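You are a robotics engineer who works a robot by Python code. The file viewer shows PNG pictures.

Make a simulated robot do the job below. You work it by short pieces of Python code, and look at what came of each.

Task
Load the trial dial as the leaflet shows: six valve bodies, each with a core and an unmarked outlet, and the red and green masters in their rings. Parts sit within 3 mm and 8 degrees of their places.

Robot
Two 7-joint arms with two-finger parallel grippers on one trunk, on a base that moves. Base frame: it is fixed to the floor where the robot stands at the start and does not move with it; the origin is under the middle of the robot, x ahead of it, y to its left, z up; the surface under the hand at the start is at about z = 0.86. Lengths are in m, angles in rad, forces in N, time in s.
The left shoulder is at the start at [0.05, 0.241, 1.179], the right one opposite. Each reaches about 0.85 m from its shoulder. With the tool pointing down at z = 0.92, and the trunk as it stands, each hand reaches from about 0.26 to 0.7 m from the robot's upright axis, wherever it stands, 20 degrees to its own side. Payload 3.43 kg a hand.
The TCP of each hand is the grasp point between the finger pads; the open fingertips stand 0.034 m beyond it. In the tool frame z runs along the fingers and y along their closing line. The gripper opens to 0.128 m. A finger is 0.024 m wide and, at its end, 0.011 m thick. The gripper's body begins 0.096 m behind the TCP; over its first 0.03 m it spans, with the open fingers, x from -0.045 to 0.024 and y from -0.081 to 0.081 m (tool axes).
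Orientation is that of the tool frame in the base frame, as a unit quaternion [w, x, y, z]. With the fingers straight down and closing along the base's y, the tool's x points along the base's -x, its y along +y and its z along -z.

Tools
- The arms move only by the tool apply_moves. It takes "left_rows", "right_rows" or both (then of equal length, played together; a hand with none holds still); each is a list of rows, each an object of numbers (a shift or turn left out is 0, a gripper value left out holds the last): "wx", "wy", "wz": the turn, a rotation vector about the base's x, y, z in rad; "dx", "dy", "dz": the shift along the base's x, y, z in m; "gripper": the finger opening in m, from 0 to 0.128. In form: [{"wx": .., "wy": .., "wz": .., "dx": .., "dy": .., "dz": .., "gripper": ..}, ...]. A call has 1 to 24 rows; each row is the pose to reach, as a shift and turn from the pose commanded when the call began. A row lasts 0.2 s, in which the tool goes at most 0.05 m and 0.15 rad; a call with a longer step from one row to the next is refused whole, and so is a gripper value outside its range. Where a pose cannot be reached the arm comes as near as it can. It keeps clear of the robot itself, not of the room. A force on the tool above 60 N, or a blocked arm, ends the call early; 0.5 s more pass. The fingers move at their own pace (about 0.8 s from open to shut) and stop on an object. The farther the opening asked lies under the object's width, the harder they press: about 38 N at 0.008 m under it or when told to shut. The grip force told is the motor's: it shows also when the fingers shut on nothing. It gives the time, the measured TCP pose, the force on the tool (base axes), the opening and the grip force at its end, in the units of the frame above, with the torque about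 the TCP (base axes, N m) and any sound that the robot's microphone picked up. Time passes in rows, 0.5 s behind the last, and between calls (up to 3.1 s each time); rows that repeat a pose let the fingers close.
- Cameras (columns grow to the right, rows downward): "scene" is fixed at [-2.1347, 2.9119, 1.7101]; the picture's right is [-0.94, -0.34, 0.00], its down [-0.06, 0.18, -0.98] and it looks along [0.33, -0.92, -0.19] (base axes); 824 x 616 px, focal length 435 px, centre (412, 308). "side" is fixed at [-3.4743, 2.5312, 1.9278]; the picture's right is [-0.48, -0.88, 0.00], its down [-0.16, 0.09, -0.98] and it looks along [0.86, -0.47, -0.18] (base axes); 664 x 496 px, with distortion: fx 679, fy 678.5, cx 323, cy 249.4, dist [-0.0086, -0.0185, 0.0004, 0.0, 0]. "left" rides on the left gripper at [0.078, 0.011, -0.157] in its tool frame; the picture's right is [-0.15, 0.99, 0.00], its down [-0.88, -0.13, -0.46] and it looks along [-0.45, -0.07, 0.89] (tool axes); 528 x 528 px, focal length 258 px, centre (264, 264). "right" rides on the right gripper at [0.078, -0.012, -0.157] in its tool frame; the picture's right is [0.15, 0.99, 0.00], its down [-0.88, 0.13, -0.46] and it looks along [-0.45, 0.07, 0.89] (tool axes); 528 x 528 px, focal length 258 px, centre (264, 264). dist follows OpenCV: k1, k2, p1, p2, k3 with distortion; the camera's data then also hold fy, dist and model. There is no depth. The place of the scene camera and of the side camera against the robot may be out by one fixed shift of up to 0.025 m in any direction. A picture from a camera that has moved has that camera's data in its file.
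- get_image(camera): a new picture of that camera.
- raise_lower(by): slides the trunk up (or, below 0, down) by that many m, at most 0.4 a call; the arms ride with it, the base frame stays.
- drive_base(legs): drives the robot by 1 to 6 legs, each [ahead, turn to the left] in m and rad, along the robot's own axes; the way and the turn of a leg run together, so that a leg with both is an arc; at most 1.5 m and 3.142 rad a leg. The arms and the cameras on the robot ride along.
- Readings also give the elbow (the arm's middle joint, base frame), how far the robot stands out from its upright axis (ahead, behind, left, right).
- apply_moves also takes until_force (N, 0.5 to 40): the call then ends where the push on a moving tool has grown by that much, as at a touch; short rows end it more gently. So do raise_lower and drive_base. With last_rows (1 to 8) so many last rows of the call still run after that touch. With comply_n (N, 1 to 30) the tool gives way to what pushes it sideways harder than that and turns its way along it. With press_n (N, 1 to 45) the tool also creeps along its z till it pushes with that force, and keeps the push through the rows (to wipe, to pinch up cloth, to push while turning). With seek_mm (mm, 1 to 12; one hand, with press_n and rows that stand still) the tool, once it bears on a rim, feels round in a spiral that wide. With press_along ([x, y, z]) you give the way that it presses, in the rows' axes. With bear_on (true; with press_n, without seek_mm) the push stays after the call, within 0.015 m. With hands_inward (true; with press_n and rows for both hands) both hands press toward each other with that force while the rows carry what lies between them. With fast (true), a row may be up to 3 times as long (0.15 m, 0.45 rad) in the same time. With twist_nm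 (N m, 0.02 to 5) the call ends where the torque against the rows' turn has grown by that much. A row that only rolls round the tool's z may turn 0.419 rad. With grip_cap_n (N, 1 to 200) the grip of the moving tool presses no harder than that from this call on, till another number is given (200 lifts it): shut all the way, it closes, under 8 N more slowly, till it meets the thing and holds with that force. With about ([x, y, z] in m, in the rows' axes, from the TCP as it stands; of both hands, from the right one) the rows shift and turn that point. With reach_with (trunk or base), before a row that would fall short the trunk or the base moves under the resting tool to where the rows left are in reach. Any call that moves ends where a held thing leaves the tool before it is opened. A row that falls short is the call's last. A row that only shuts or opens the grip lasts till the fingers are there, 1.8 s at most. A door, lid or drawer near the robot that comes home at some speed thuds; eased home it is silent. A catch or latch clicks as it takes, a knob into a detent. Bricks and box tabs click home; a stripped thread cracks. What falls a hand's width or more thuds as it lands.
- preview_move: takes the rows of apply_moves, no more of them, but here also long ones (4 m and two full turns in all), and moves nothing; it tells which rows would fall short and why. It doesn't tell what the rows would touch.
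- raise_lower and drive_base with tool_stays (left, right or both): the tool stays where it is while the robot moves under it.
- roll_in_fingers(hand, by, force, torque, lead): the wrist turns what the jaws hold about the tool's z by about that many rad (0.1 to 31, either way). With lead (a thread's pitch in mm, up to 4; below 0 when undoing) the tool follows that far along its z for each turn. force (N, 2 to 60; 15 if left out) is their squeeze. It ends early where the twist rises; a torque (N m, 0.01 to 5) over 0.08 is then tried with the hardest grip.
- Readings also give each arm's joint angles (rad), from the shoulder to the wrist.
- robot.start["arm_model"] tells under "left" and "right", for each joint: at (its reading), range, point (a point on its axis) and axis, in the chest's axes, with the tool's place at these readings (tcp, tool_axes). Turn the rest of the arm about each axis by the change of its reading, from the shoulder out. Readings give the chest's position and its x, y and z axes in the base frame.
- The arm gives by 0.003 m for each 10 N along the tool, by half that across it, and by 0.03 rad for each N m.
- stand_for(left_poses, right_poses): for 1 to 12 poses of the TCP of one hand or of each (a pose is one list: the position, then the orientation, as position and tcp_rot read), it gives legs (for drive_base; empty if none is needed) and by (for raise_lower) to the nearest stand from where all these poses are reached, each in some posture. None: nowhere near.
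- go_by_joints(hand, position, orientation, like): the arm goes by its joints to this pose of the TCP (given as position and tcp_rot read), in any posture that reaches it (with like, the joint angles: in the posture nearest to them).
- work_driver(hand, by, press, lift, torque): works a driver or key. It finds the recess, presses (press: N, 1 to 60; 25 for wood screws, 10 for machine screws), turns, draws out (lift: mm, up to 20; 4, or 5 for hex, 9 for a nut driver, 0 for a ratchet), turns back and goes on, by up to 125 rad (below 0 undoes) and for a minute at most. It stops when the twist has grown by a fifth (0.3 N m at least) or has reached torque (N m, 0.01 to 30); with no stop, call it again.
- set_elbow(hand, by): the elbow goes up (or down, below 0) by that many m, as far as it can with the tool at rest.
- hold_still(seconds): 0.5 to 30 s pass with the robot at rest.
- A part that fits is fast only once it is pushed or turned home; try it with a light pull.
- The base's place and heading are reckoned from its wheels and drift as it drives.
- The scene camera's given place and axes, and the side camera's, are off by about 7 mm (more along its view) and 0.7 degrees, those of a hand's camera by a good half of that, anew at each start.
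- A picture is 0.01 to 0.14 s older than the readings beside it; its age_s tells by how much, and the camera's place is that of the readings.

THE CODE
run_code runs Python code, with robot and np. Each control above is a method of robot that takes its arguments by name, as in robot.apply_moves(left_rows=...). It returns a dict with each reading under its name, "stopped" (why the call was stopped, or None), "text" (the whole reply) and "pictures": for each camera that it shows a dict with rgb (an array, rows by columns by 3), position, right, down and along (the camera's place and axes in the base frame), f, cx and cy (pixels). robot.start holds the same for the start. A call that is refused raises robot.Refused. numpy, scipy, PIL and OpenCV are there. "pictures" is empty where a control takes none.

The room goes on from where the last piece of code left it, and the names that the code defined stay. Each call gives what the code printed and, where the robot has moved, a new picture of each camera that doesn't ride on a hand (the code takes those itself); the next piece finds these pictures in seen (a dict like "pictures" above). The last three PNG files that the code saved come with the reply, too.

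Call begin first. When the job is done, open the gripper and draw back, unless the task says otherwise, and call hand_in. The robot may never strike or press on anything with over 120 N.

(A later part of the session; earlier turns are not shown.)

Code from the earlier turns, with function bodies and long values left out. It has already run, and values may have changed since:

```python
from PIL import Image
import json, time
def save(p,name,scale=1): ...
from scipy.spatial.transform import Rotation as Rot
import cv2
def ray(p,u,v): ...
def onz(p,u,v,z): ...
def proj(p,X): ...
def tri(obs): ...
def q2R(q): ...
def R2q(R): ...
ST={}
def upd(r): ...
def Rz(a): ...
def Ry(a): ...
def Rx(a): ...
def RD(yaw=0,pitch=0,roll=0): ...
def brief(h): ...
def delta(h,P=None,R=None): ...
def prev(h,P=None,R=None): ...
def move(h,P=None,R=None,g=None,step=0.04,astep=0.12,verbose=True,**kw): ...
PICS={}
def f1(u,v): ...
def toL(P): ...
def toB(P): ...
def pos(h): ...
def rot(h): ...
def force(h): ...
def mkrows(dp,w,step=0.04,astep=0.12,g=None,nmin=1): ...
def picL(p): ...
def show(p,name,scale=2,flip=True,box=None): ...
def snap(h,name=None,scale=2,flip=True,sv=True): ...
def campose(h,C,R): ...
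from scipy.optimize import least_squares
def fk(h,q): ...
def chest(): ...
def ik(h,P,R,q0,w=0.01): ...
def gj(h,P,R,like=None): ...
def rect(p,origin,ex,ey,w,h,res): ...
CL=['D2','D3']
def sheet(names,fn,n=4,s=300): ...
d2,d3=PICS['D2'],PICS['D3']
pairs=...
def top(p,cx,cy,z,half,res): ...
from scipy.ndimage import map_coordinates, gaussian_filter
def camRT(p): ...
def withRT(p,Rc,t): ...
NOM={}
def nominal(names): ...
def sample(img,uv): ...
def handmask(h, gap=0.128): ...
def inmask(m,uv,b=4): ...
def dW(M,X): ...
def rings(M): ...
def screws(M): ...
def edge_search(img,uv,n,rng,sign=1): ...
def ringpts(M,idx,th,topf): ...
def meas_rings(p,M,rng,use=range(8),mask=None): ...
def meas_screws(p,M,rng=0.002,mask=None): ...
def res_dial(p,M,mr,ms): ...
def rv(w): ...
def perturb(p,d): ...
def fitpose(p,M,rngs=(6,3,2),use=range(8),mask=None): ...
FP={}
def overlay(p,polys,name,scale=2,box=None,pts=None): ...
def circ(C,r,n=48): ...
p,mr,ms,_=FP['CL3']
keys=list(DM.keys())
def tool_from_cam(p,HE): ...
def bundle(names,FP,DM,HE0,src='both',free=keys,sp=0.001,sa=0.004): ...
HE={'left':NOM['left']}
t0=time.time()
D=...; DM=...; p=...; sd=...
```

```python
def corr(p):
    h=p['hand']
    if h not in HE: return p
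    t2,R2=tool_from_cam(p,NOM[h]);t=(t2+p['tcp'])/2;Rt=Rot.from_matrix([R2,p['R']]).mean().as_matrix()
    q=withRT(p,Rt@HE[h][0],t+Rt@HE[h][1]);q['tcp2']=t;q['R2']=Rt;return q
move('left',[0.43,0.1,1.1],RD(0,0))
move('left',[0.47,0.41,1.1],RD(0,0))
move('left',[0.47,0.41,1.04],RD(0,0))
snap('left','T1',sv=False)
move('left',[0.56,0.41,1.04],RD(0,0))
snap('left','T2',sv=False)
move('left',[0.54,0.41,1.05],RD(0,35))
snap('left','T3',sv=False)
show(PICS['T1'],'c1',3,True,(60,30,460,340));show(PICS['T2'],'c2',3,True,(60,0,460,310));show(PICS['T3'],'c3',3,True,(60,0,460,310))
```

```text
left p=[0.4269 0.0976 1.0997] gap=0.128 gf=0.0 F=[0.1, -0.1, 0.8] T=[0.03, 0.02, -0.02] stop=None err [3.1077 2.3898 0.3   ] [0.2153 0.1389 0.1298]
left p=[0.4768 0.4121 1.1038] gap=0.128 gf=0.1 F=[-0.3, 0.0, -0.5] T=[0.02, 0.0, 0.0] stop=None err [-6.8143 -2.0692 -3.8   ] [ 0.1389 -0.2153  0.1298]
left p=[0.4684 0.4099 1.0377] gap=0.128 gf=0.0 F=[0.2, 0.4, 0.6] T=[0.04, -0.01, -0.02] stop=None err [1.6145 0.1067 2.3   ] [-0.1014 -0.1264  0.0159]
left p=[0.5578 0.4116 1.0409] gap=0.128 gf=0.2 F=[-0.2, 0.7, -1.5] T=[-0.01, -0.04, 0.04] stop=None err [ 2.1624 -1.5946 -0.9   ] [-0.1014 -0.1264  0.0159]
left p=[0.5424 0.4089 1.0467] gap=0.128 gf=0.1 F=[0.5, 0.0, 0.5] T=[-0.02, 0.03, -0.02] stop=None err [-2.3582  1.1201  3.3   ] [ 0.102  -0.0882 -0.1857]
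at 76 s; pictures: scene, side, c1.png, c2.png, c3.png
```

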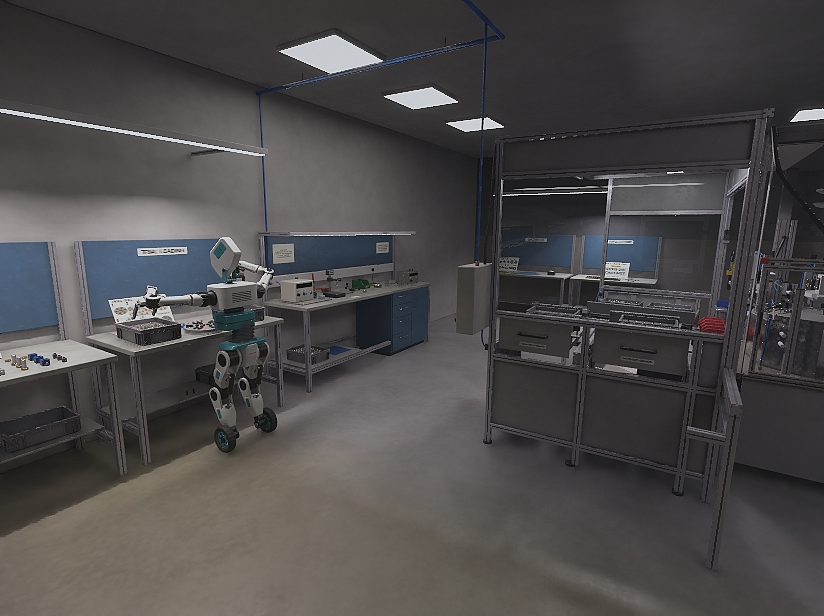

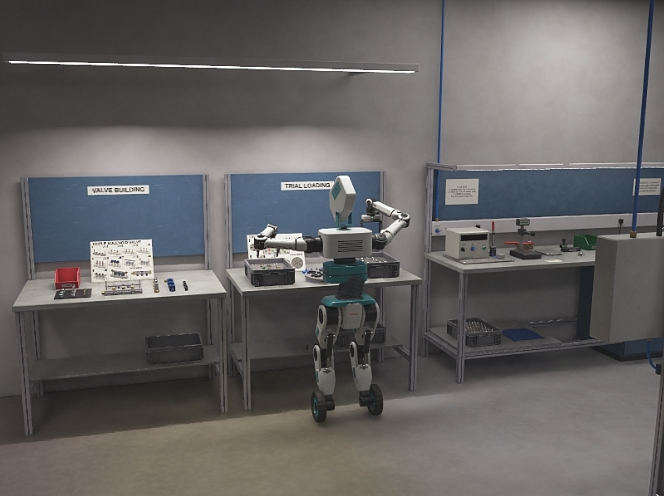

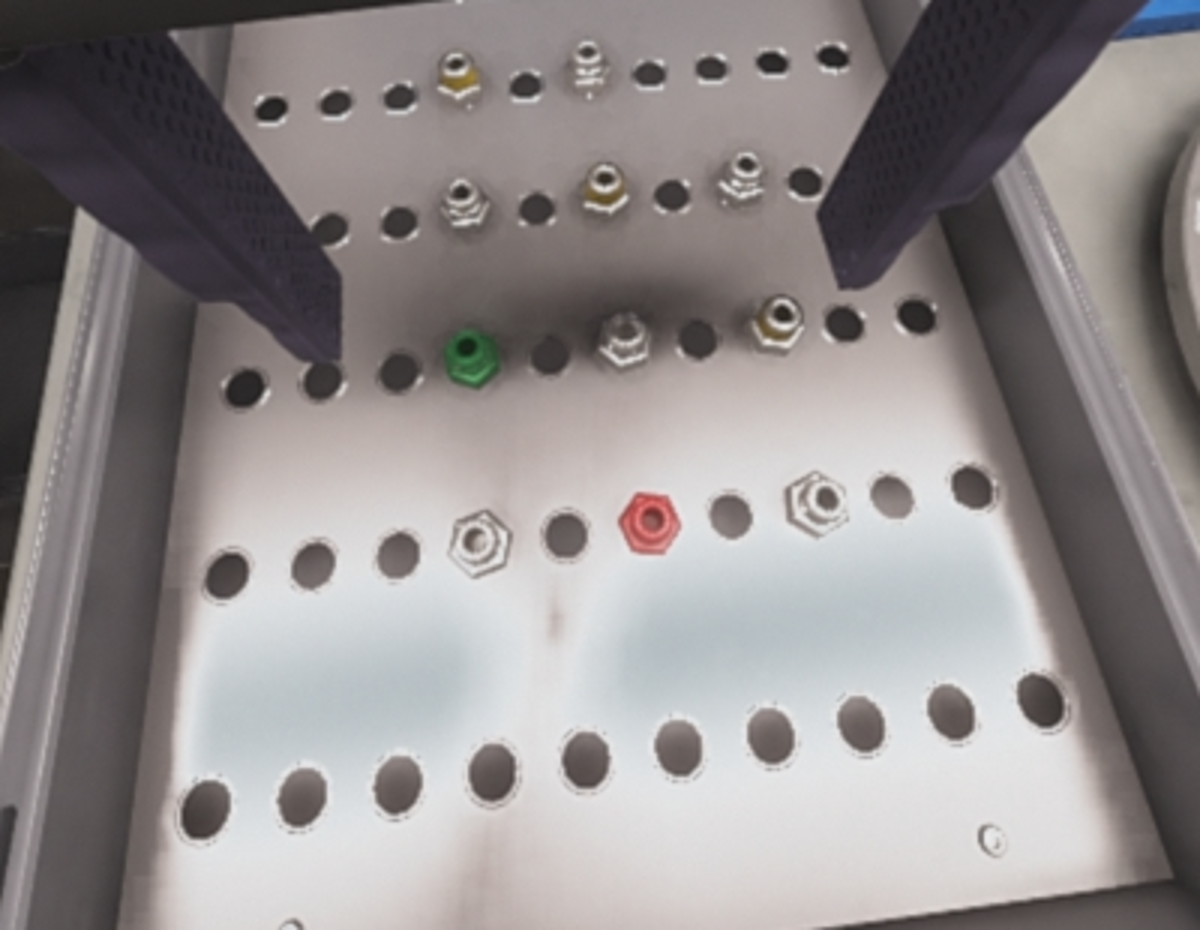

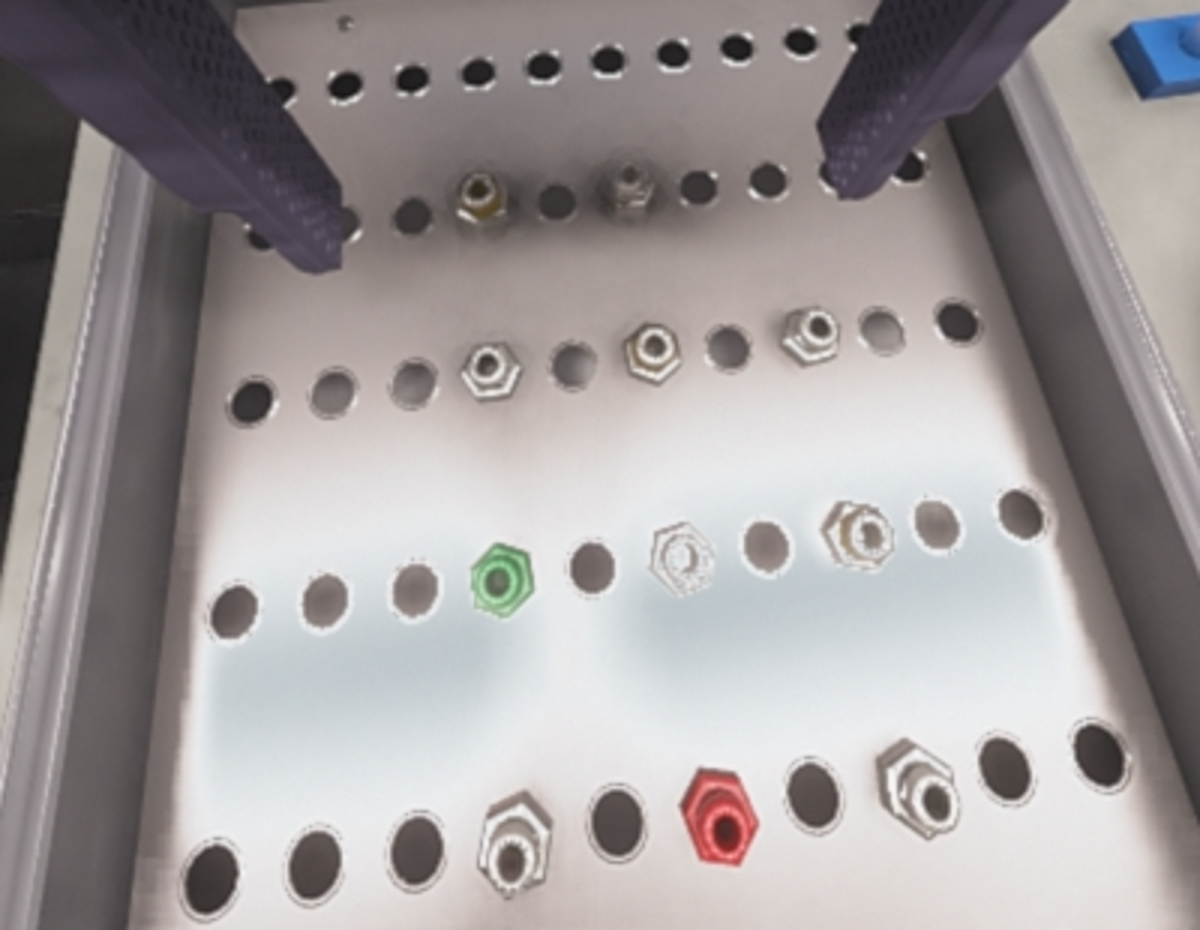

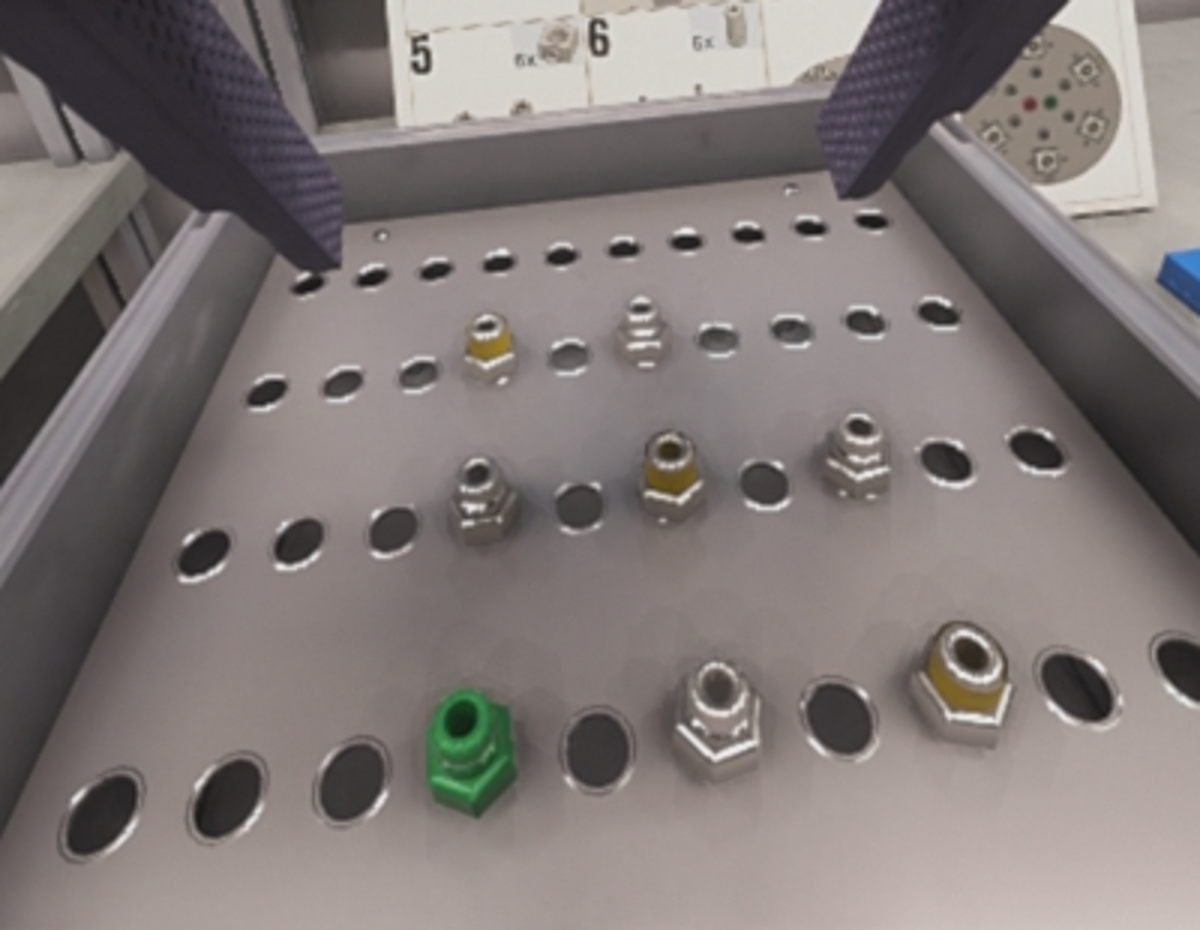

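```python
t1,t2,t3=[corr(PICS[k]) for k in('T1','T2','T3')]
def g1(u,v): return 460-u/3,340-v/3
def g2(u,v): return 460-u/3,310-v/3
for n,a,b,c in [('r3c0',(245,388),(233,611),(102,815)),('r3c4',(549,355),(592,568),(598,750)),('r3c8',(844,324),(937,524),(1078,687)),('r4c4',(536,209),(573,365),(579,507)),('r5c4',(525,86),(557,202),(569,357)),('r5c9',(832,56),(908,166),(938,313)),
   ('green top',(467,347),(497,581),(461,713)),('r3c5 top',(626,326),(681,558),(717,686)),('r4c3 top',(461,192),(488,365),(477,472)),('r4c7 top',(746,164),(819,327),(859,427)),('r5c5 top',(588,52),(630,174),(641,307))]:
    X,e=tri([(t1,*g1(*a)),(t2,*g2(*b)),(t3,*g2(*c))]);print(n,X,np.abs(e).max())
print('red',tri([(t1,*g1(652,520)),(t2,*g2(724,832))]))
print('r2c3',tri([(t1,*g1(477,542)),(t2,*g2(511,862))]))
print('r2c7',tri([(t1,*g1(826,499)),(t2,*g2(937,803))]))
show(PICS['T3'],'c3',8,True,(190,20,340,110))
show(PICS['T2'],'c2',8,True,(130,0,310,130))
```

```text
r3c0 [0.4733 0.5246 0.942 ] 0.48590177643143306
r3c4 [0.4695 0.4233 0.9432] 0.18971754485562542
r3c8 [0.4662 0.322  0.9423] 0.36536908745264896
r4c4 [0.5265 0.4213 0.9422] 0.26170151720657486
r5c4 [0.5829 0.4193 0.9429] 0.1602857149006809
r5c9 [0.5782 0.2935 0.944 ] 0.42229066426250483
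green top [0.4704 0.4482 0.9618] 1.2652003735170183
r3c5 top [0.469  0.3985 0.9611] 1.1810375405385116
r4c3 top [0.5263 0.4462 0.9617] 0.3285483150059463
r4c7 top [0.5234 0.346  0.9607] 0.39230919376365136
r5c5 top [0.5819 0.394  0.9606] 0.31366388337971784
red (array([0.4116, 0.4   , 0.9581]), [array([ 0.3996, -0.0695]), array([-0.4852,  0.0805])])
r2c3 (array([0.413 , 0.4503, 0.957 ]), [array([ 0.5493, -0.0834]), array([-0.6619,  0.1625])])
r2c7 (array([0.4099, 0.3491, 0.959 ]), [array([ 0.0029, -0.0006]), array([-0.0036,  0.0003])])
at 76 s; pictures: c3.png, c2.png
```

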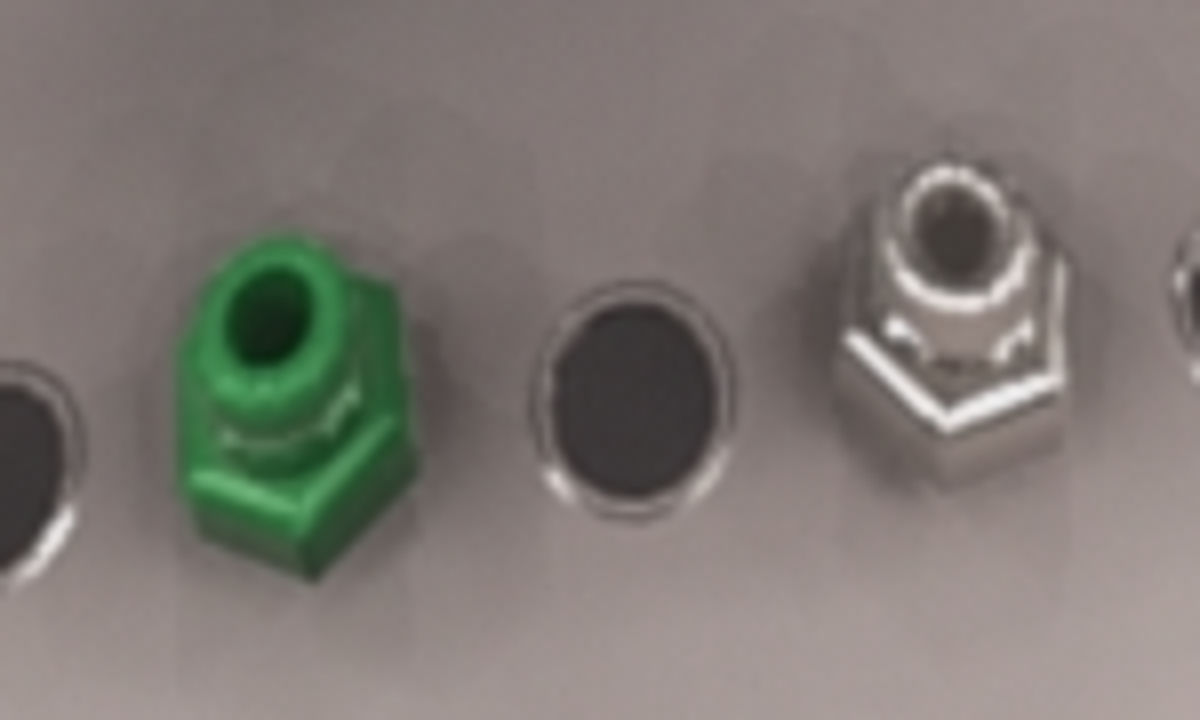

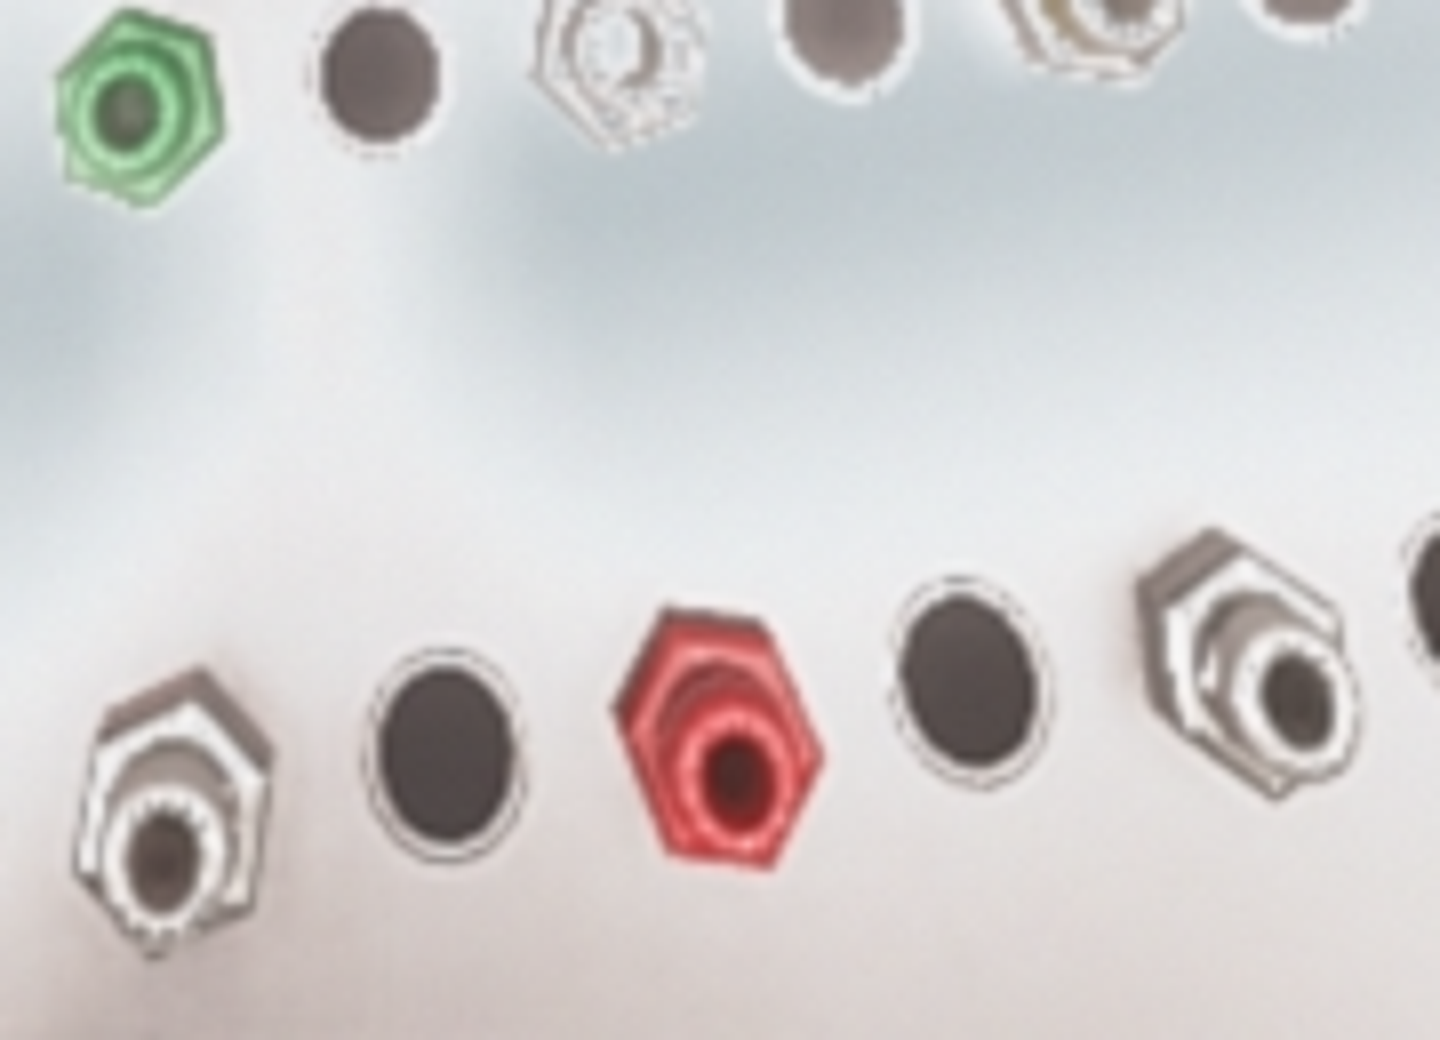

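```python
move('left',[0.47,0.43,1.1],RD(0,0))
CMD={}
def rel(h,dp=(0,0,0),w=(0,0,0),g=None,step=0.04,astep=0.12,hold=0,nmin=1,**kw):
    dp=np.array(dp,float);w=np.array(w,float)
    n=int(max(nmin,np.ceil(np.linalg.norm(dp)/step),np.ceil(np.linalg.norm(w)/astep)))
    k=int(np.ceil(n/(24-hold)))
    for i in range(k):
        rows=mkrows(dp/k,w/k,step,astep,g,nmin=int(np.ceil(nmin/k)))
        if i==k-1: rows=rows+[dict(rows[-1]) for _ in range(hold)]
        r=upd(robot.apply_moves(**{h+'_rows':rows[:24]},**kw))
        if r['stopped']:
            CMD[h]=(pos(h),rot(h));return r
        if h in CMD: CMD[h]=(CMD[h][0]+dp/k,rv(w/k)@CMD[h][1])
    return r
def goto(h,P=None,R=None,g=None,v=True,**kw):
    if h not in CMD: CMD[h]=(pos(h),rot(h))
    P=CMD[h][0] if P is None else np.array(P,float);R=CMD[h][1] if R is None else R
    r=rel(h,P-CMD[h][0],Rot.from_matrix(R@CMD[h][1].T).as_rotvec(),g,**kw)
    dp,w=delta(h,P,R)
    if v or r['stopped'] or np.linalg.norm(dp)>0.005: print(brief(h),'err',np.round(dp*1000,1),np.round(np.degrees(w),2))
    return r
goto('right',[0.43,-0.02,1.12],RD(0,0))
views=[([0.43,0.0,1.0],0,0,0),([0.43,0.0,1.0],-35,0,0),([0.44,-0.03,1.0],-70,0,0),([0.44,0.0,1.05],-100,0,0),([0.47,-0.04,1.0],-60,18,0),([0.47,0.0,1.06],0,22,0),([0.45,0.0,1.01],0,0,20),([0.45,0.0,1.01],0,0,-20),([0.43,0,1.0],0,-15,0),([0.43,0.02,1.0],35,0,0),([0.43,0.02,1.0],62,0,0),([0.5,0.0,0.99],0,0,0),([0.43,0.0,0.97],0,0,0)]
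CR=[]
for i,(P,y,pt,rl) in enumerate(views):
    t=prev('right',P,RD(y,pt,rl))['text']
    if 'every row' not in t: print(i,t);continue
    goto('right',P,RD(y,pt,rl))
    p=snap('right',f'CR{i}',sv=False);CR.append(f'CR{i}');p['cmd']=CMD['right']
# small steps
for i,d in enumerate([(1,0,0),(1,0,0),(-1,0,0),(0,1,0),(0,1,0),(0,-1,0),(0,0,1),(0,0,-1),(0,0,0)]):
    rel('right',np.array(d)*1e-3)
    p=snap('right',f'CS{i}',sv=False);p['cmd']=CMD['right']
    print(d,np.round((pos('right')-CMD['right'][0])*1000,1),ST['robot x, y, heading'])
sheet(CR,'c1.png')
```

```text
left p=[0.4684 0.4319 1.1006] gap=0.128 gf=0.1 F=[-0.3, -0.2, -1.5] T=[0.0, 0.01, 0.03] stop=None err [ 1.5818 -1.9226 -0.6   ] [0.3042 0.379  0.4713]
right p=[ 0.4294 -0.0219  1.1225] gap=0.128 gf=0.0 F=[0.9, 0.0, 0.1] T=[0.05, 0.02, 0.03] stop=None err [ 0.6  1.9 -2.5] [ 0.48 -0.18 -0.44]
right p=[ 0.4309 -0.0016  1.003 ] gap=0.128 gf=0.0 F=[-0.3, 0.4, 0.2] T=[0.02, 0.02, 0.03] stop=None err [-0.9  1.6 -3. ] [ 0.23  0.02 -0.33]
right p=[ 0.4288 -0.0018  1.0018] gap=0.128 gf=0.1 F=[0.3, -0.3, 0.8] T=[0.01, 0.02, 0.0] stop=None err [ 1.2  1.8 -1.8] [ 0.05 -0.36  0.15]
right p=[ 0.4404 -0.0313  1.0028] gap=0.128 gf=0.0 F=[0.5, 0.2, 0.1] T=[0.02, 0.04, 0.01] stop=None err [-0.4  1.3 -2.8] [-0.11 -0.2  -0.04]
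right p=[ 0.4395 -0.0004  1.0518] gap=0.128 gf=0.0 F=[0.1, -0.3, 0.5] T=[-0.02, 0.0, 0.02] stop=None err [ 0.5  0.4 -1.8] [-0.16 -0.17 -0.07]
right p=[ 0.4683 -0.0429  1.0017] gap=0.128 gf=0.0 F=[0.9, -0.5, -0.3] T=[0.03, -0.01, 0.0] stop=None err [ 1.7  2.9 -1.7] [-0.07 -0.16 -0.44]
right p=[ 0.4692 -0.001   1.0614] gap=0.128 gf=0.1 F=[0.0, 0.1, 0.5] T=[-0.04, 0.0, -0.01] stop=None err [ 0.8  1.  -1.4] [ 0.21 -0.31 -0.19]
right p=[ 0.4485 -0.0003  1.0115] gap=0.128 gf=0.0 F=[-0.3, -0.3, 0.2] T=[-0.02, 0.04, 0.0] stop=None err [ 1.5  0.3 -1.5] [ 0.43 -0.01 -0.27]
right p=[ 0.4493 -0.001   1.0129] gap=0.128 gf=0.0 F=[-0.5, -0.5, 0.0] T=[0.04, -0.01, -0.01] stop=None err [ 0.7  1.  -2.9] [ 0.06 -0.14 -0.12]
right p=[ 0.4301 -0.0013  1.0022] gap=0.128 gf=0.0 F=[0.2, 0.7, -0.6] T=[0.02, 0.01, 0.02] stop=None err [-0.1  1.3 -2.2] [-0.01 -0.14 -0.34]
right p=[0.4289 0.02   1.0037] gap=0.128 gf=0.0 F=[0.0, -0.5, -0.7] T=[-0.01, 0.03, 0.0] stop=None err [ 1.1 -0.  -3.7] [ 0.36  0.03 -0.34]
right p=[0.4309 0.0179 1.0034] gap=0.128 gf=0.0 F=[0.2, 0.0, 0.0] T=[0.01, 0.01, -0.02] stop=None err [-0.9  2.1 -3.4] [ 0.18  0.14 -0.55]
right p=[ 0.498  -0.0007  0.9917] gap=0.128 gf=0.1 F=[-1.0, 0.1, 0.7] T=[0.01, -0.02, 0.0] stop=None err [ 2.   0.7 -1.7] [ 0.04 -0.34 -0.21]
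right p=[ 0.428  -0.0015  0.9699] gap=0.128 gf=0.1 F=[-1.0, 0.2, -0.3] T=[-0.03, -0.02, 0.0] stop=None err [2.  1.5 0.1] [ 0.    0.   -0.44]
(1, 0, 0) [-1.7 -0.2  1.9] [0.2213, 0.3237, -0.216]
(1, 0, 0) [-1.4 -1.2  2. ] [0.2213, 0.3237, -0.216]
(-1, 0, 0) [-1.9 -0.3  2.6] [0.2213, 0.3237, -0.216]
(0, 1, 0) [-0.1 -0.   1.1] [0.2213, 0.3237, -0.216]
(0, 1, 0) [ 0.6 -0.4  2.8] [0.2213, 0.3237, -0.216]
(0, -1, 0) [ 0.1 -1.5  3.3] [0.2213, 0.3237, -0.216]
(0, 0, 1) [ 0.1 -1.6  2.4] [0.2213, 0.3237, -0.216]
(0, 0, -1) [ 0.6 -1.1  2.4] [0.2213, 0.3237, -0.216]
(0, 0, 0) [ 0.6 -1.1  2.3] [0.2213, 0.3237, -0.216]
at 106 s; pictures: scene, side, c1.png
```

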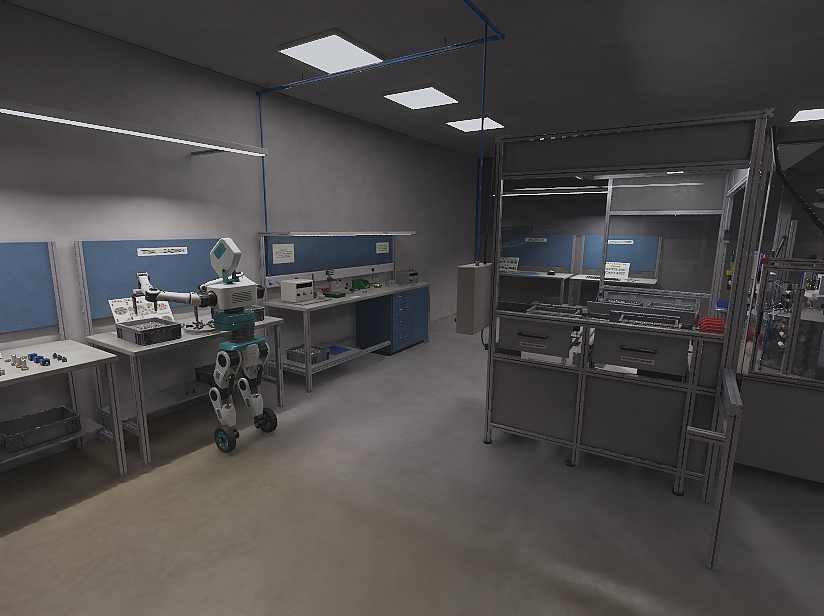

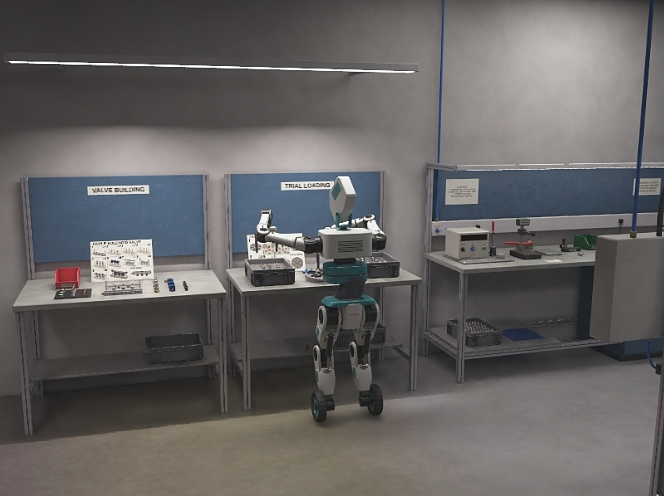

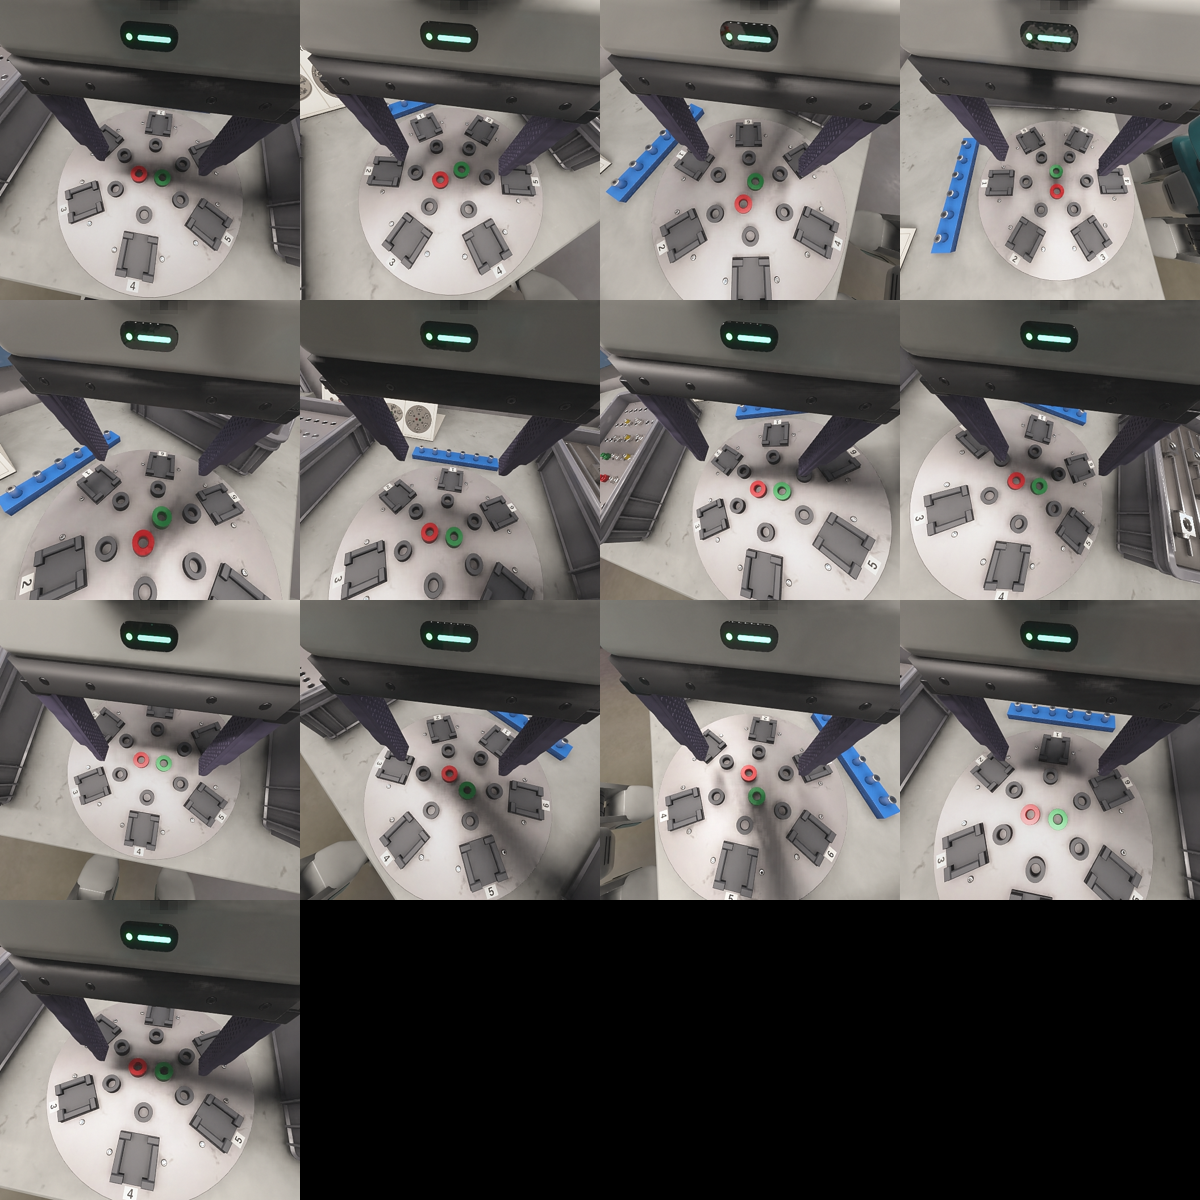

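```python
NOM['right']=nominal(CR);print(NOM['right'][1])
for k in CR: FP[k]=fitpose(PICS[k],DM)
HE['right']=NOM['right'];DMr=dict(DM)
for it in range(2):
    DMr,HE['right'],ps,D,sd=bundle(CR,FP,DMr,HE['right'])
    for k,p in zip(CR,ps): FP[k]=fitpose(p,DMr,(2,))
print({k:round(float(v),4) for k,v in DMr.items()})
print(HE['right'][1]-NOM['right'][1],np.degrees(Rot.from_matrix(HE['right'][0]@NOM['right'][0].T).as_rotvec()))
print(sd*1000)
print(D.std(0)*1000)
print([round(float(FP[k][3]),2) for k in CR])
for k in CR+[f'CS{i}' for i in range(9)]:
    p=fitpose(corr(PICS[k]),DMr,(3,2))[0];t,Rt=tool_from_cam(p,HE['right']);c=PICS[k]['cmd']
    print(k,np.round((t-c[0])*1000,2),np.round(np.degrees(Rot.from_matrix(Rt@c[1].T).as_rotvec()),2),np.round((corr(PICS[k])['tcp2']-t)*1000,2))
```

```text
nominal spread [0.7064 1.1338 0.8987]
[ 0.0776 -0.011  -0.156 ]
{'cx': 0.4266, 'cy': -0.0002, 'z': 0.8967, 'yaw': -0.0553, 'rho': 0.0636, 'Ro': 0.0129, 'h': 0.0123, 'yo': 0.0208, 'Rm': 0.0144, 'hm': 0.0118, 'sr': 0.1173, 'st': 0.0357, 'sz': -0.0007}
[0.0013 0.0028 0.0014] [ 0.3639  0.3168 -0.2998]
[0.3587 0.352  1.64   2.6029 0.4877 0.1014 0.223  0.1643 0.1165 0.2913 0.9026 0.2775 0.2179 0.6356 0.5236 1.3245 1.1741 1.2363 4.5749]
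[0.5622 0.5554 0.7234 1.288  0.9689 1.4347 0.6662 0.5779 0.7109 0.8067 1.3203 0.7763]
[0.16, 0.17, 0.15, 0.17, 0.19, 0.17, 0.18, 0.17, 0.13, 0.15, 0.15, 0.17, 0.18]
CR0 [ 0.57 -0.42  1.97] [-0.36 -0.1   0.34] [ 0.3  -0.32  0.51]
CR1 [-1.98 -1.49  2.  ] [-0.    0.08 -0.07] [ 0.02 -0.01  0.01]
CR2 [-0.08 -0.36  2.31] [0.23 0.27 0.12] [ 0.25 -0.9   0.51]
CR3 [-1.99 -0.44  2.2 ] [-0.03  0.01  0.2 ] [ 0.39  0.12 -0.15]
CR4 [-1.69 -2.18  2.89] [-0.01  0.13  0.39] [-0.28 -0.26 -0.5 ]
CR5 [-1.08 -0.26  1.54] [-0.44  0.33  0.02] [ 0.16 -0.9  -0.67]
CR6 [-0.63 -0.77  1.73] [-0.25  0.01  0.41] [-0.19  0.36  0.11]
CR7 [-0.51 -0.98  2.98] [-0.21  0.13  0.  ] [ 0.02 -0.07 -0.26]
CR8 [-0.34 -1.33  1.87] [-0.15  0.01  0.28] [0.55 0.17 0.2 ]
CR9 [-1.   -1.08  2.69] [-0.44  0.05  0.32] [0.53 0.61 1.  ]
CR10 [ 0.65 -1.35  2.55] [-0.29 -0.03  0.51] [ 0.19 -0.42 -0.15]
CR11 [-1.46 -0.7   1.45] [0.04 0.57 0.26] [-0.7   0.81  0.73]
CR12 [-1.   -1.33  1.47] [ 0.01 -0.05  0.38] [-1.1   0.   -1.41]
CS0 [-1.   -0.88  2.56] [0.14 0.28 0.35] [-0.49  0.49 -0.39]
CS1 [-0.55 -1.11  2.56] [0.12 0.27 0.39] [-1.14  0.33 -0.24]
CS2 [-1.24 -0.68  2.44] [0.04 0.21 0.41] [0.01 0.66 0.36]
CS3 [-0.39 -0.56  2.44] [-0.1   0.25  0.37] [-0.5   0.26 -0.89]
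CS4 [ 0.41 -1.05  2.64] [-0.04  0.23  0.41] [-0.14  0.8  -0.01]
CS5 [-0.43 -0.33  2.31] [-0.08  0.27  0.4 ] [ 0.55 -0.42  0.64]
CS6 [-0.39 -0.4   1.48] [-0.1   0.27  0.39] [ 0.56 -0.38  0.58]
CS7 [ 0.17 -1.48  2.74] [0.06 0.25 0.4 ] [ 0.18  0.2  -0.46]
CS8 [ 0.13 -1.48  2.7 ] [0.05 0.23 0.39] [ 0.22  0.2  -0.47]
at 106 s; pictures: none, as the robot has not moved
```

```python
def toolcam(p,he=None):
    he=he or HE[p['hand']]; return withRT(p,he[0],he[1])
ims=[]
for h in('left','right'):
    row=[]
    if h=='right': goto('right',[0.5,-0.1,1.05],RD(0,0))
    for g in(0.128,0.04,0.0):
        rel(h,g=g,hold=4);p=snap(h,f'F{h}{g}',sv=False);q=toolcam(p);gp=ST[h+'_finger_gap'];print(h,gp,ST[h+'_gripper_force'])
        polys=[]
        for s in(1,-1):
            y=s*gp/2
            polys.append(([[0.012,y,-0.02],[0.012,y,0.034],[-0.012,y,0.034],[-0.012,y,-0.02]],(0,255,255)))
        for s in ((1,-1) if g==0.128 else (0,)):
            c=proj(q,[0,s*gp/2,0.025]);row.append(overlay(q,polys,None,5,(c[0]-35,c[1]-35,c[0]+35,c[1]+35)))
    ims.append(np.hstack(row))
    rel(h,g=0.128,hold=4)
Image.fromarray(np.vstack(ims)).save('c1.png')
```

```text
left 0.128 0.1
left 0.0402 0.0
left 0.0 27.4
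right p=[ 0.5005 -0.1012  1.0515] gap=0.128 gf=0.2 F=[-0.4, -0.5, -0.4] T=[0.0, 0.01, -0.03] stop=None err [-0.5  1.2 -1.5] [-0.08 -0.35 -0.44]
right 0.128 0.1
right 0.0405 0.1
right 0.0 27.1
at 121 s; pictures: scene, side, c1.png
```

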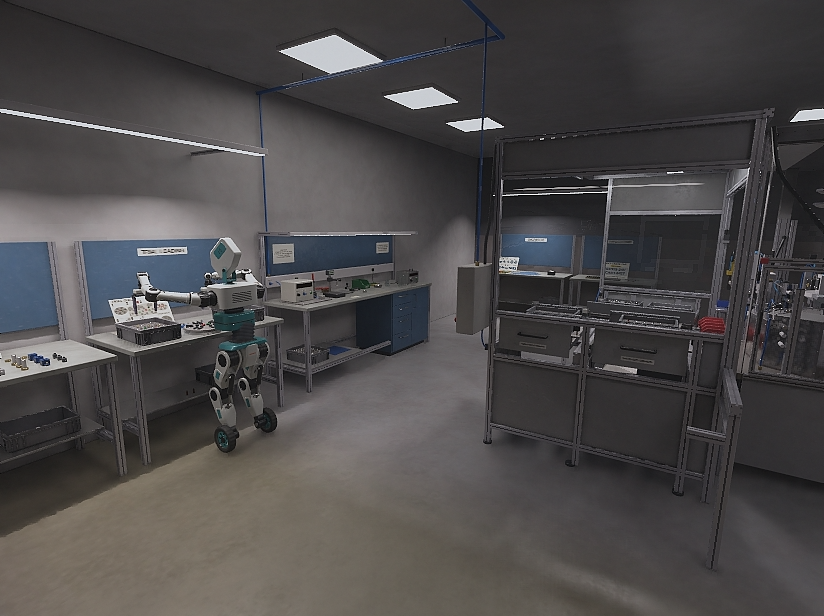

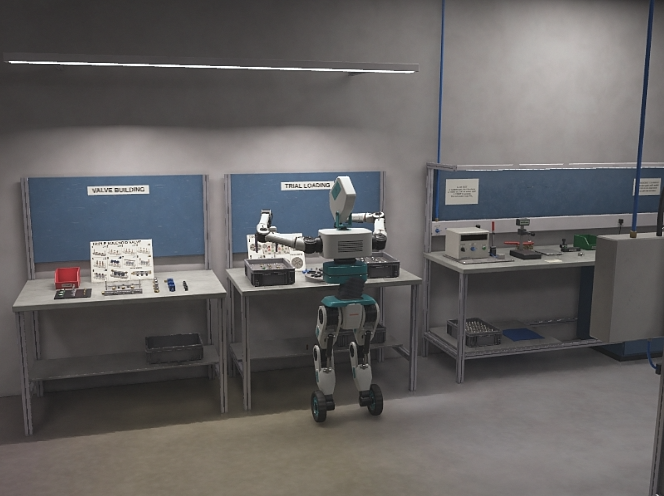

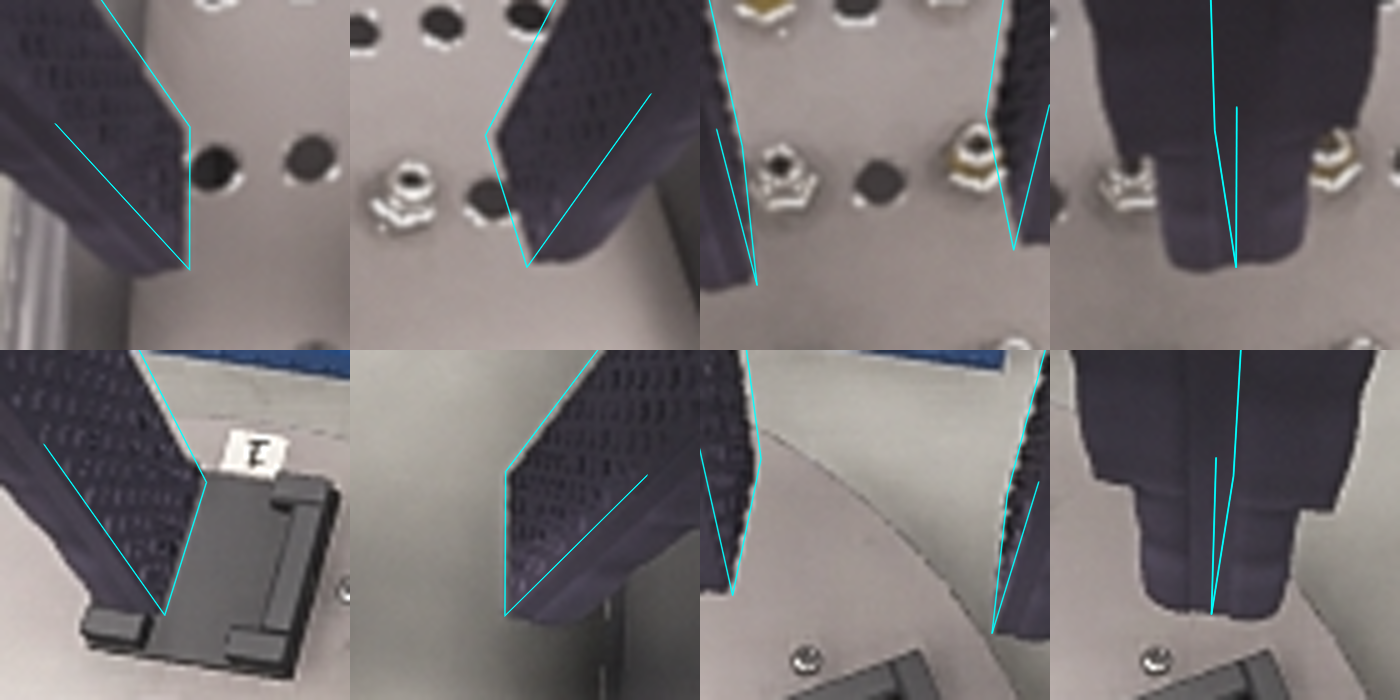

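```python
goto('left',[0.40,0.50,1.12],RD(0,0))
goto('right',[0.55,0.0,1.12],RD(10,35))
R=RD(18,62);P=campose('right',[0.615,0.13,1.085],R);print(P,prev('right',P,R)['text'])
for s in(1,-1):
    tip=P+R@[0,s*0.075,0.034];print(tip,'leaflet x',0.722+0.58*(tip[2]-0.86))
```

```text
left p=[0.4042 0.5016 1.1175] gap=0.1276 gf=0.0 F=[-0.8, 0.4, 0.6] T=[0.01, 0.02, -0.04] stop=None err [-4.2 -1.6  2.5] [-0.15  0.33 -0.1 ]
right p=[0.5497 0.0006 1.1242] gap=0.1279 gf=0.0 F=[-0.2, 0.2, -0.4] T=[-0.03, 0.01, -0.01] stop=None err [ 0.3 -0.6 -4.2] [-0.02 -0.09 -0.11]
[0.778  0.1956 1.0802] right hand would fall short: row 7, 8 (row 7: the arm would meet the robot's body; short by 0.033 m and 0.052 rad; no clear posture reaches the last pose from here; it does with the base 0.1 m ahead and 0.0 to the left; with reach_with the robot looks for a place from which the rows are in reach)
[0.7833 0.2762 1.0642] leaflet x 0.8404364893755167
[0.8297 0.1335 1.0642] leaflet x 0.8404364893755167
at 124 s; pictures: scene, side
```

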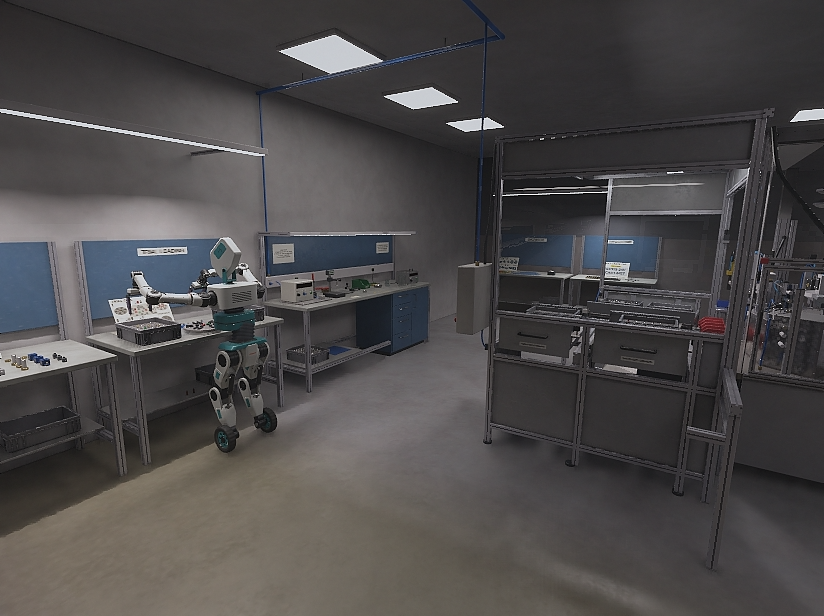

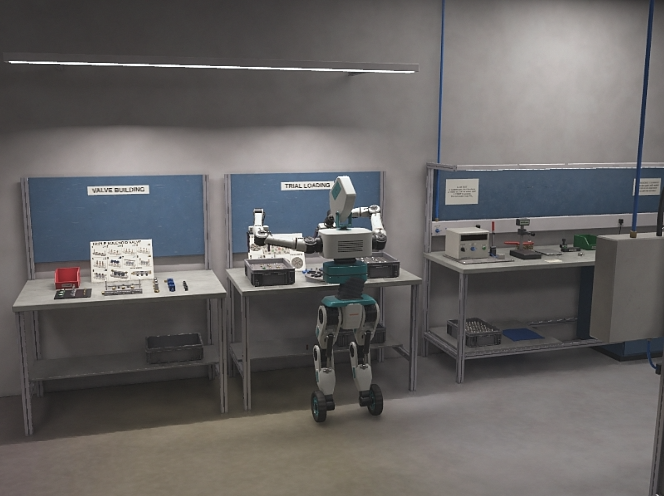

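```python
R=RD(15,68);P=campose('right',[0.60,0.05,1.06],R);t=prev('right',P,R)['text'];print(P,t)
for s in(1,-1):
    tip=P+R@[0,s*0.075,0.034];print(tip,'leaflet x',0.722+0.58*(tip[2]-0.86))
if 'every' in t:
    goto('right',P-[0.05,0,0],R);goto('right',P,R)
    p=snap('right','LF4',sv=False)
    goto('right',P-[0.1,0.05,0],R)
    q=corr(p);ey=np.array([-0.502,0,-0.865])
    Image.fromarray(rect(q,[0.875,0.36,1.12],[0,-1,0],ey,0.30,0.31,0.00022)).save('c1.png')
    q=corr(picL(PICS['LF3']) if False else PICS['LF3'])
    Image.fromarray(rect(q,[0.875,0.36,1.12],[0,-1,0],ey,0.30,0.31,0.00022)).save('c2.png')
```

```text
[0.7657 0.1068 1.0735] every row is in reach
[0.7768 0.1874 1.0608] leaflet x 0.8384468791619867
[0.8156 0.0425 1.0608] leaflet x 0.8384468791619867
right p=[0.7135 0.1057 1.0758] gap=0.1279 gf=0.0 F=[-0.6, 0.0, 0.0] T=[0.0, -0.02, 0.01] stop=None err [ 2.2  1.1 -2.3] [ 0.05 -0.    0.18]
right p=[0.7632 0.1091 1.0738] gap=0.1279 gf=0.2 F=[-0.8, 0.1, 0.7] T=[0.0, 0.04, -0.04] stop=None err [ 2.5 -2.2 -0.3] [ 0.01 -0.11 -0.14]
right p=[0.6628 0.0558 1.0753] gap=0.1279 gf=0.0 F=[0.2, 0.2, 0.1] T=[0.0, -0.02, 0.02] stop=None err [ 2.9  1.  -1.8] [-0.08 -0.03 -0.04]
at 127 s; pictures: scene, side, c1.png, c2.png
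```

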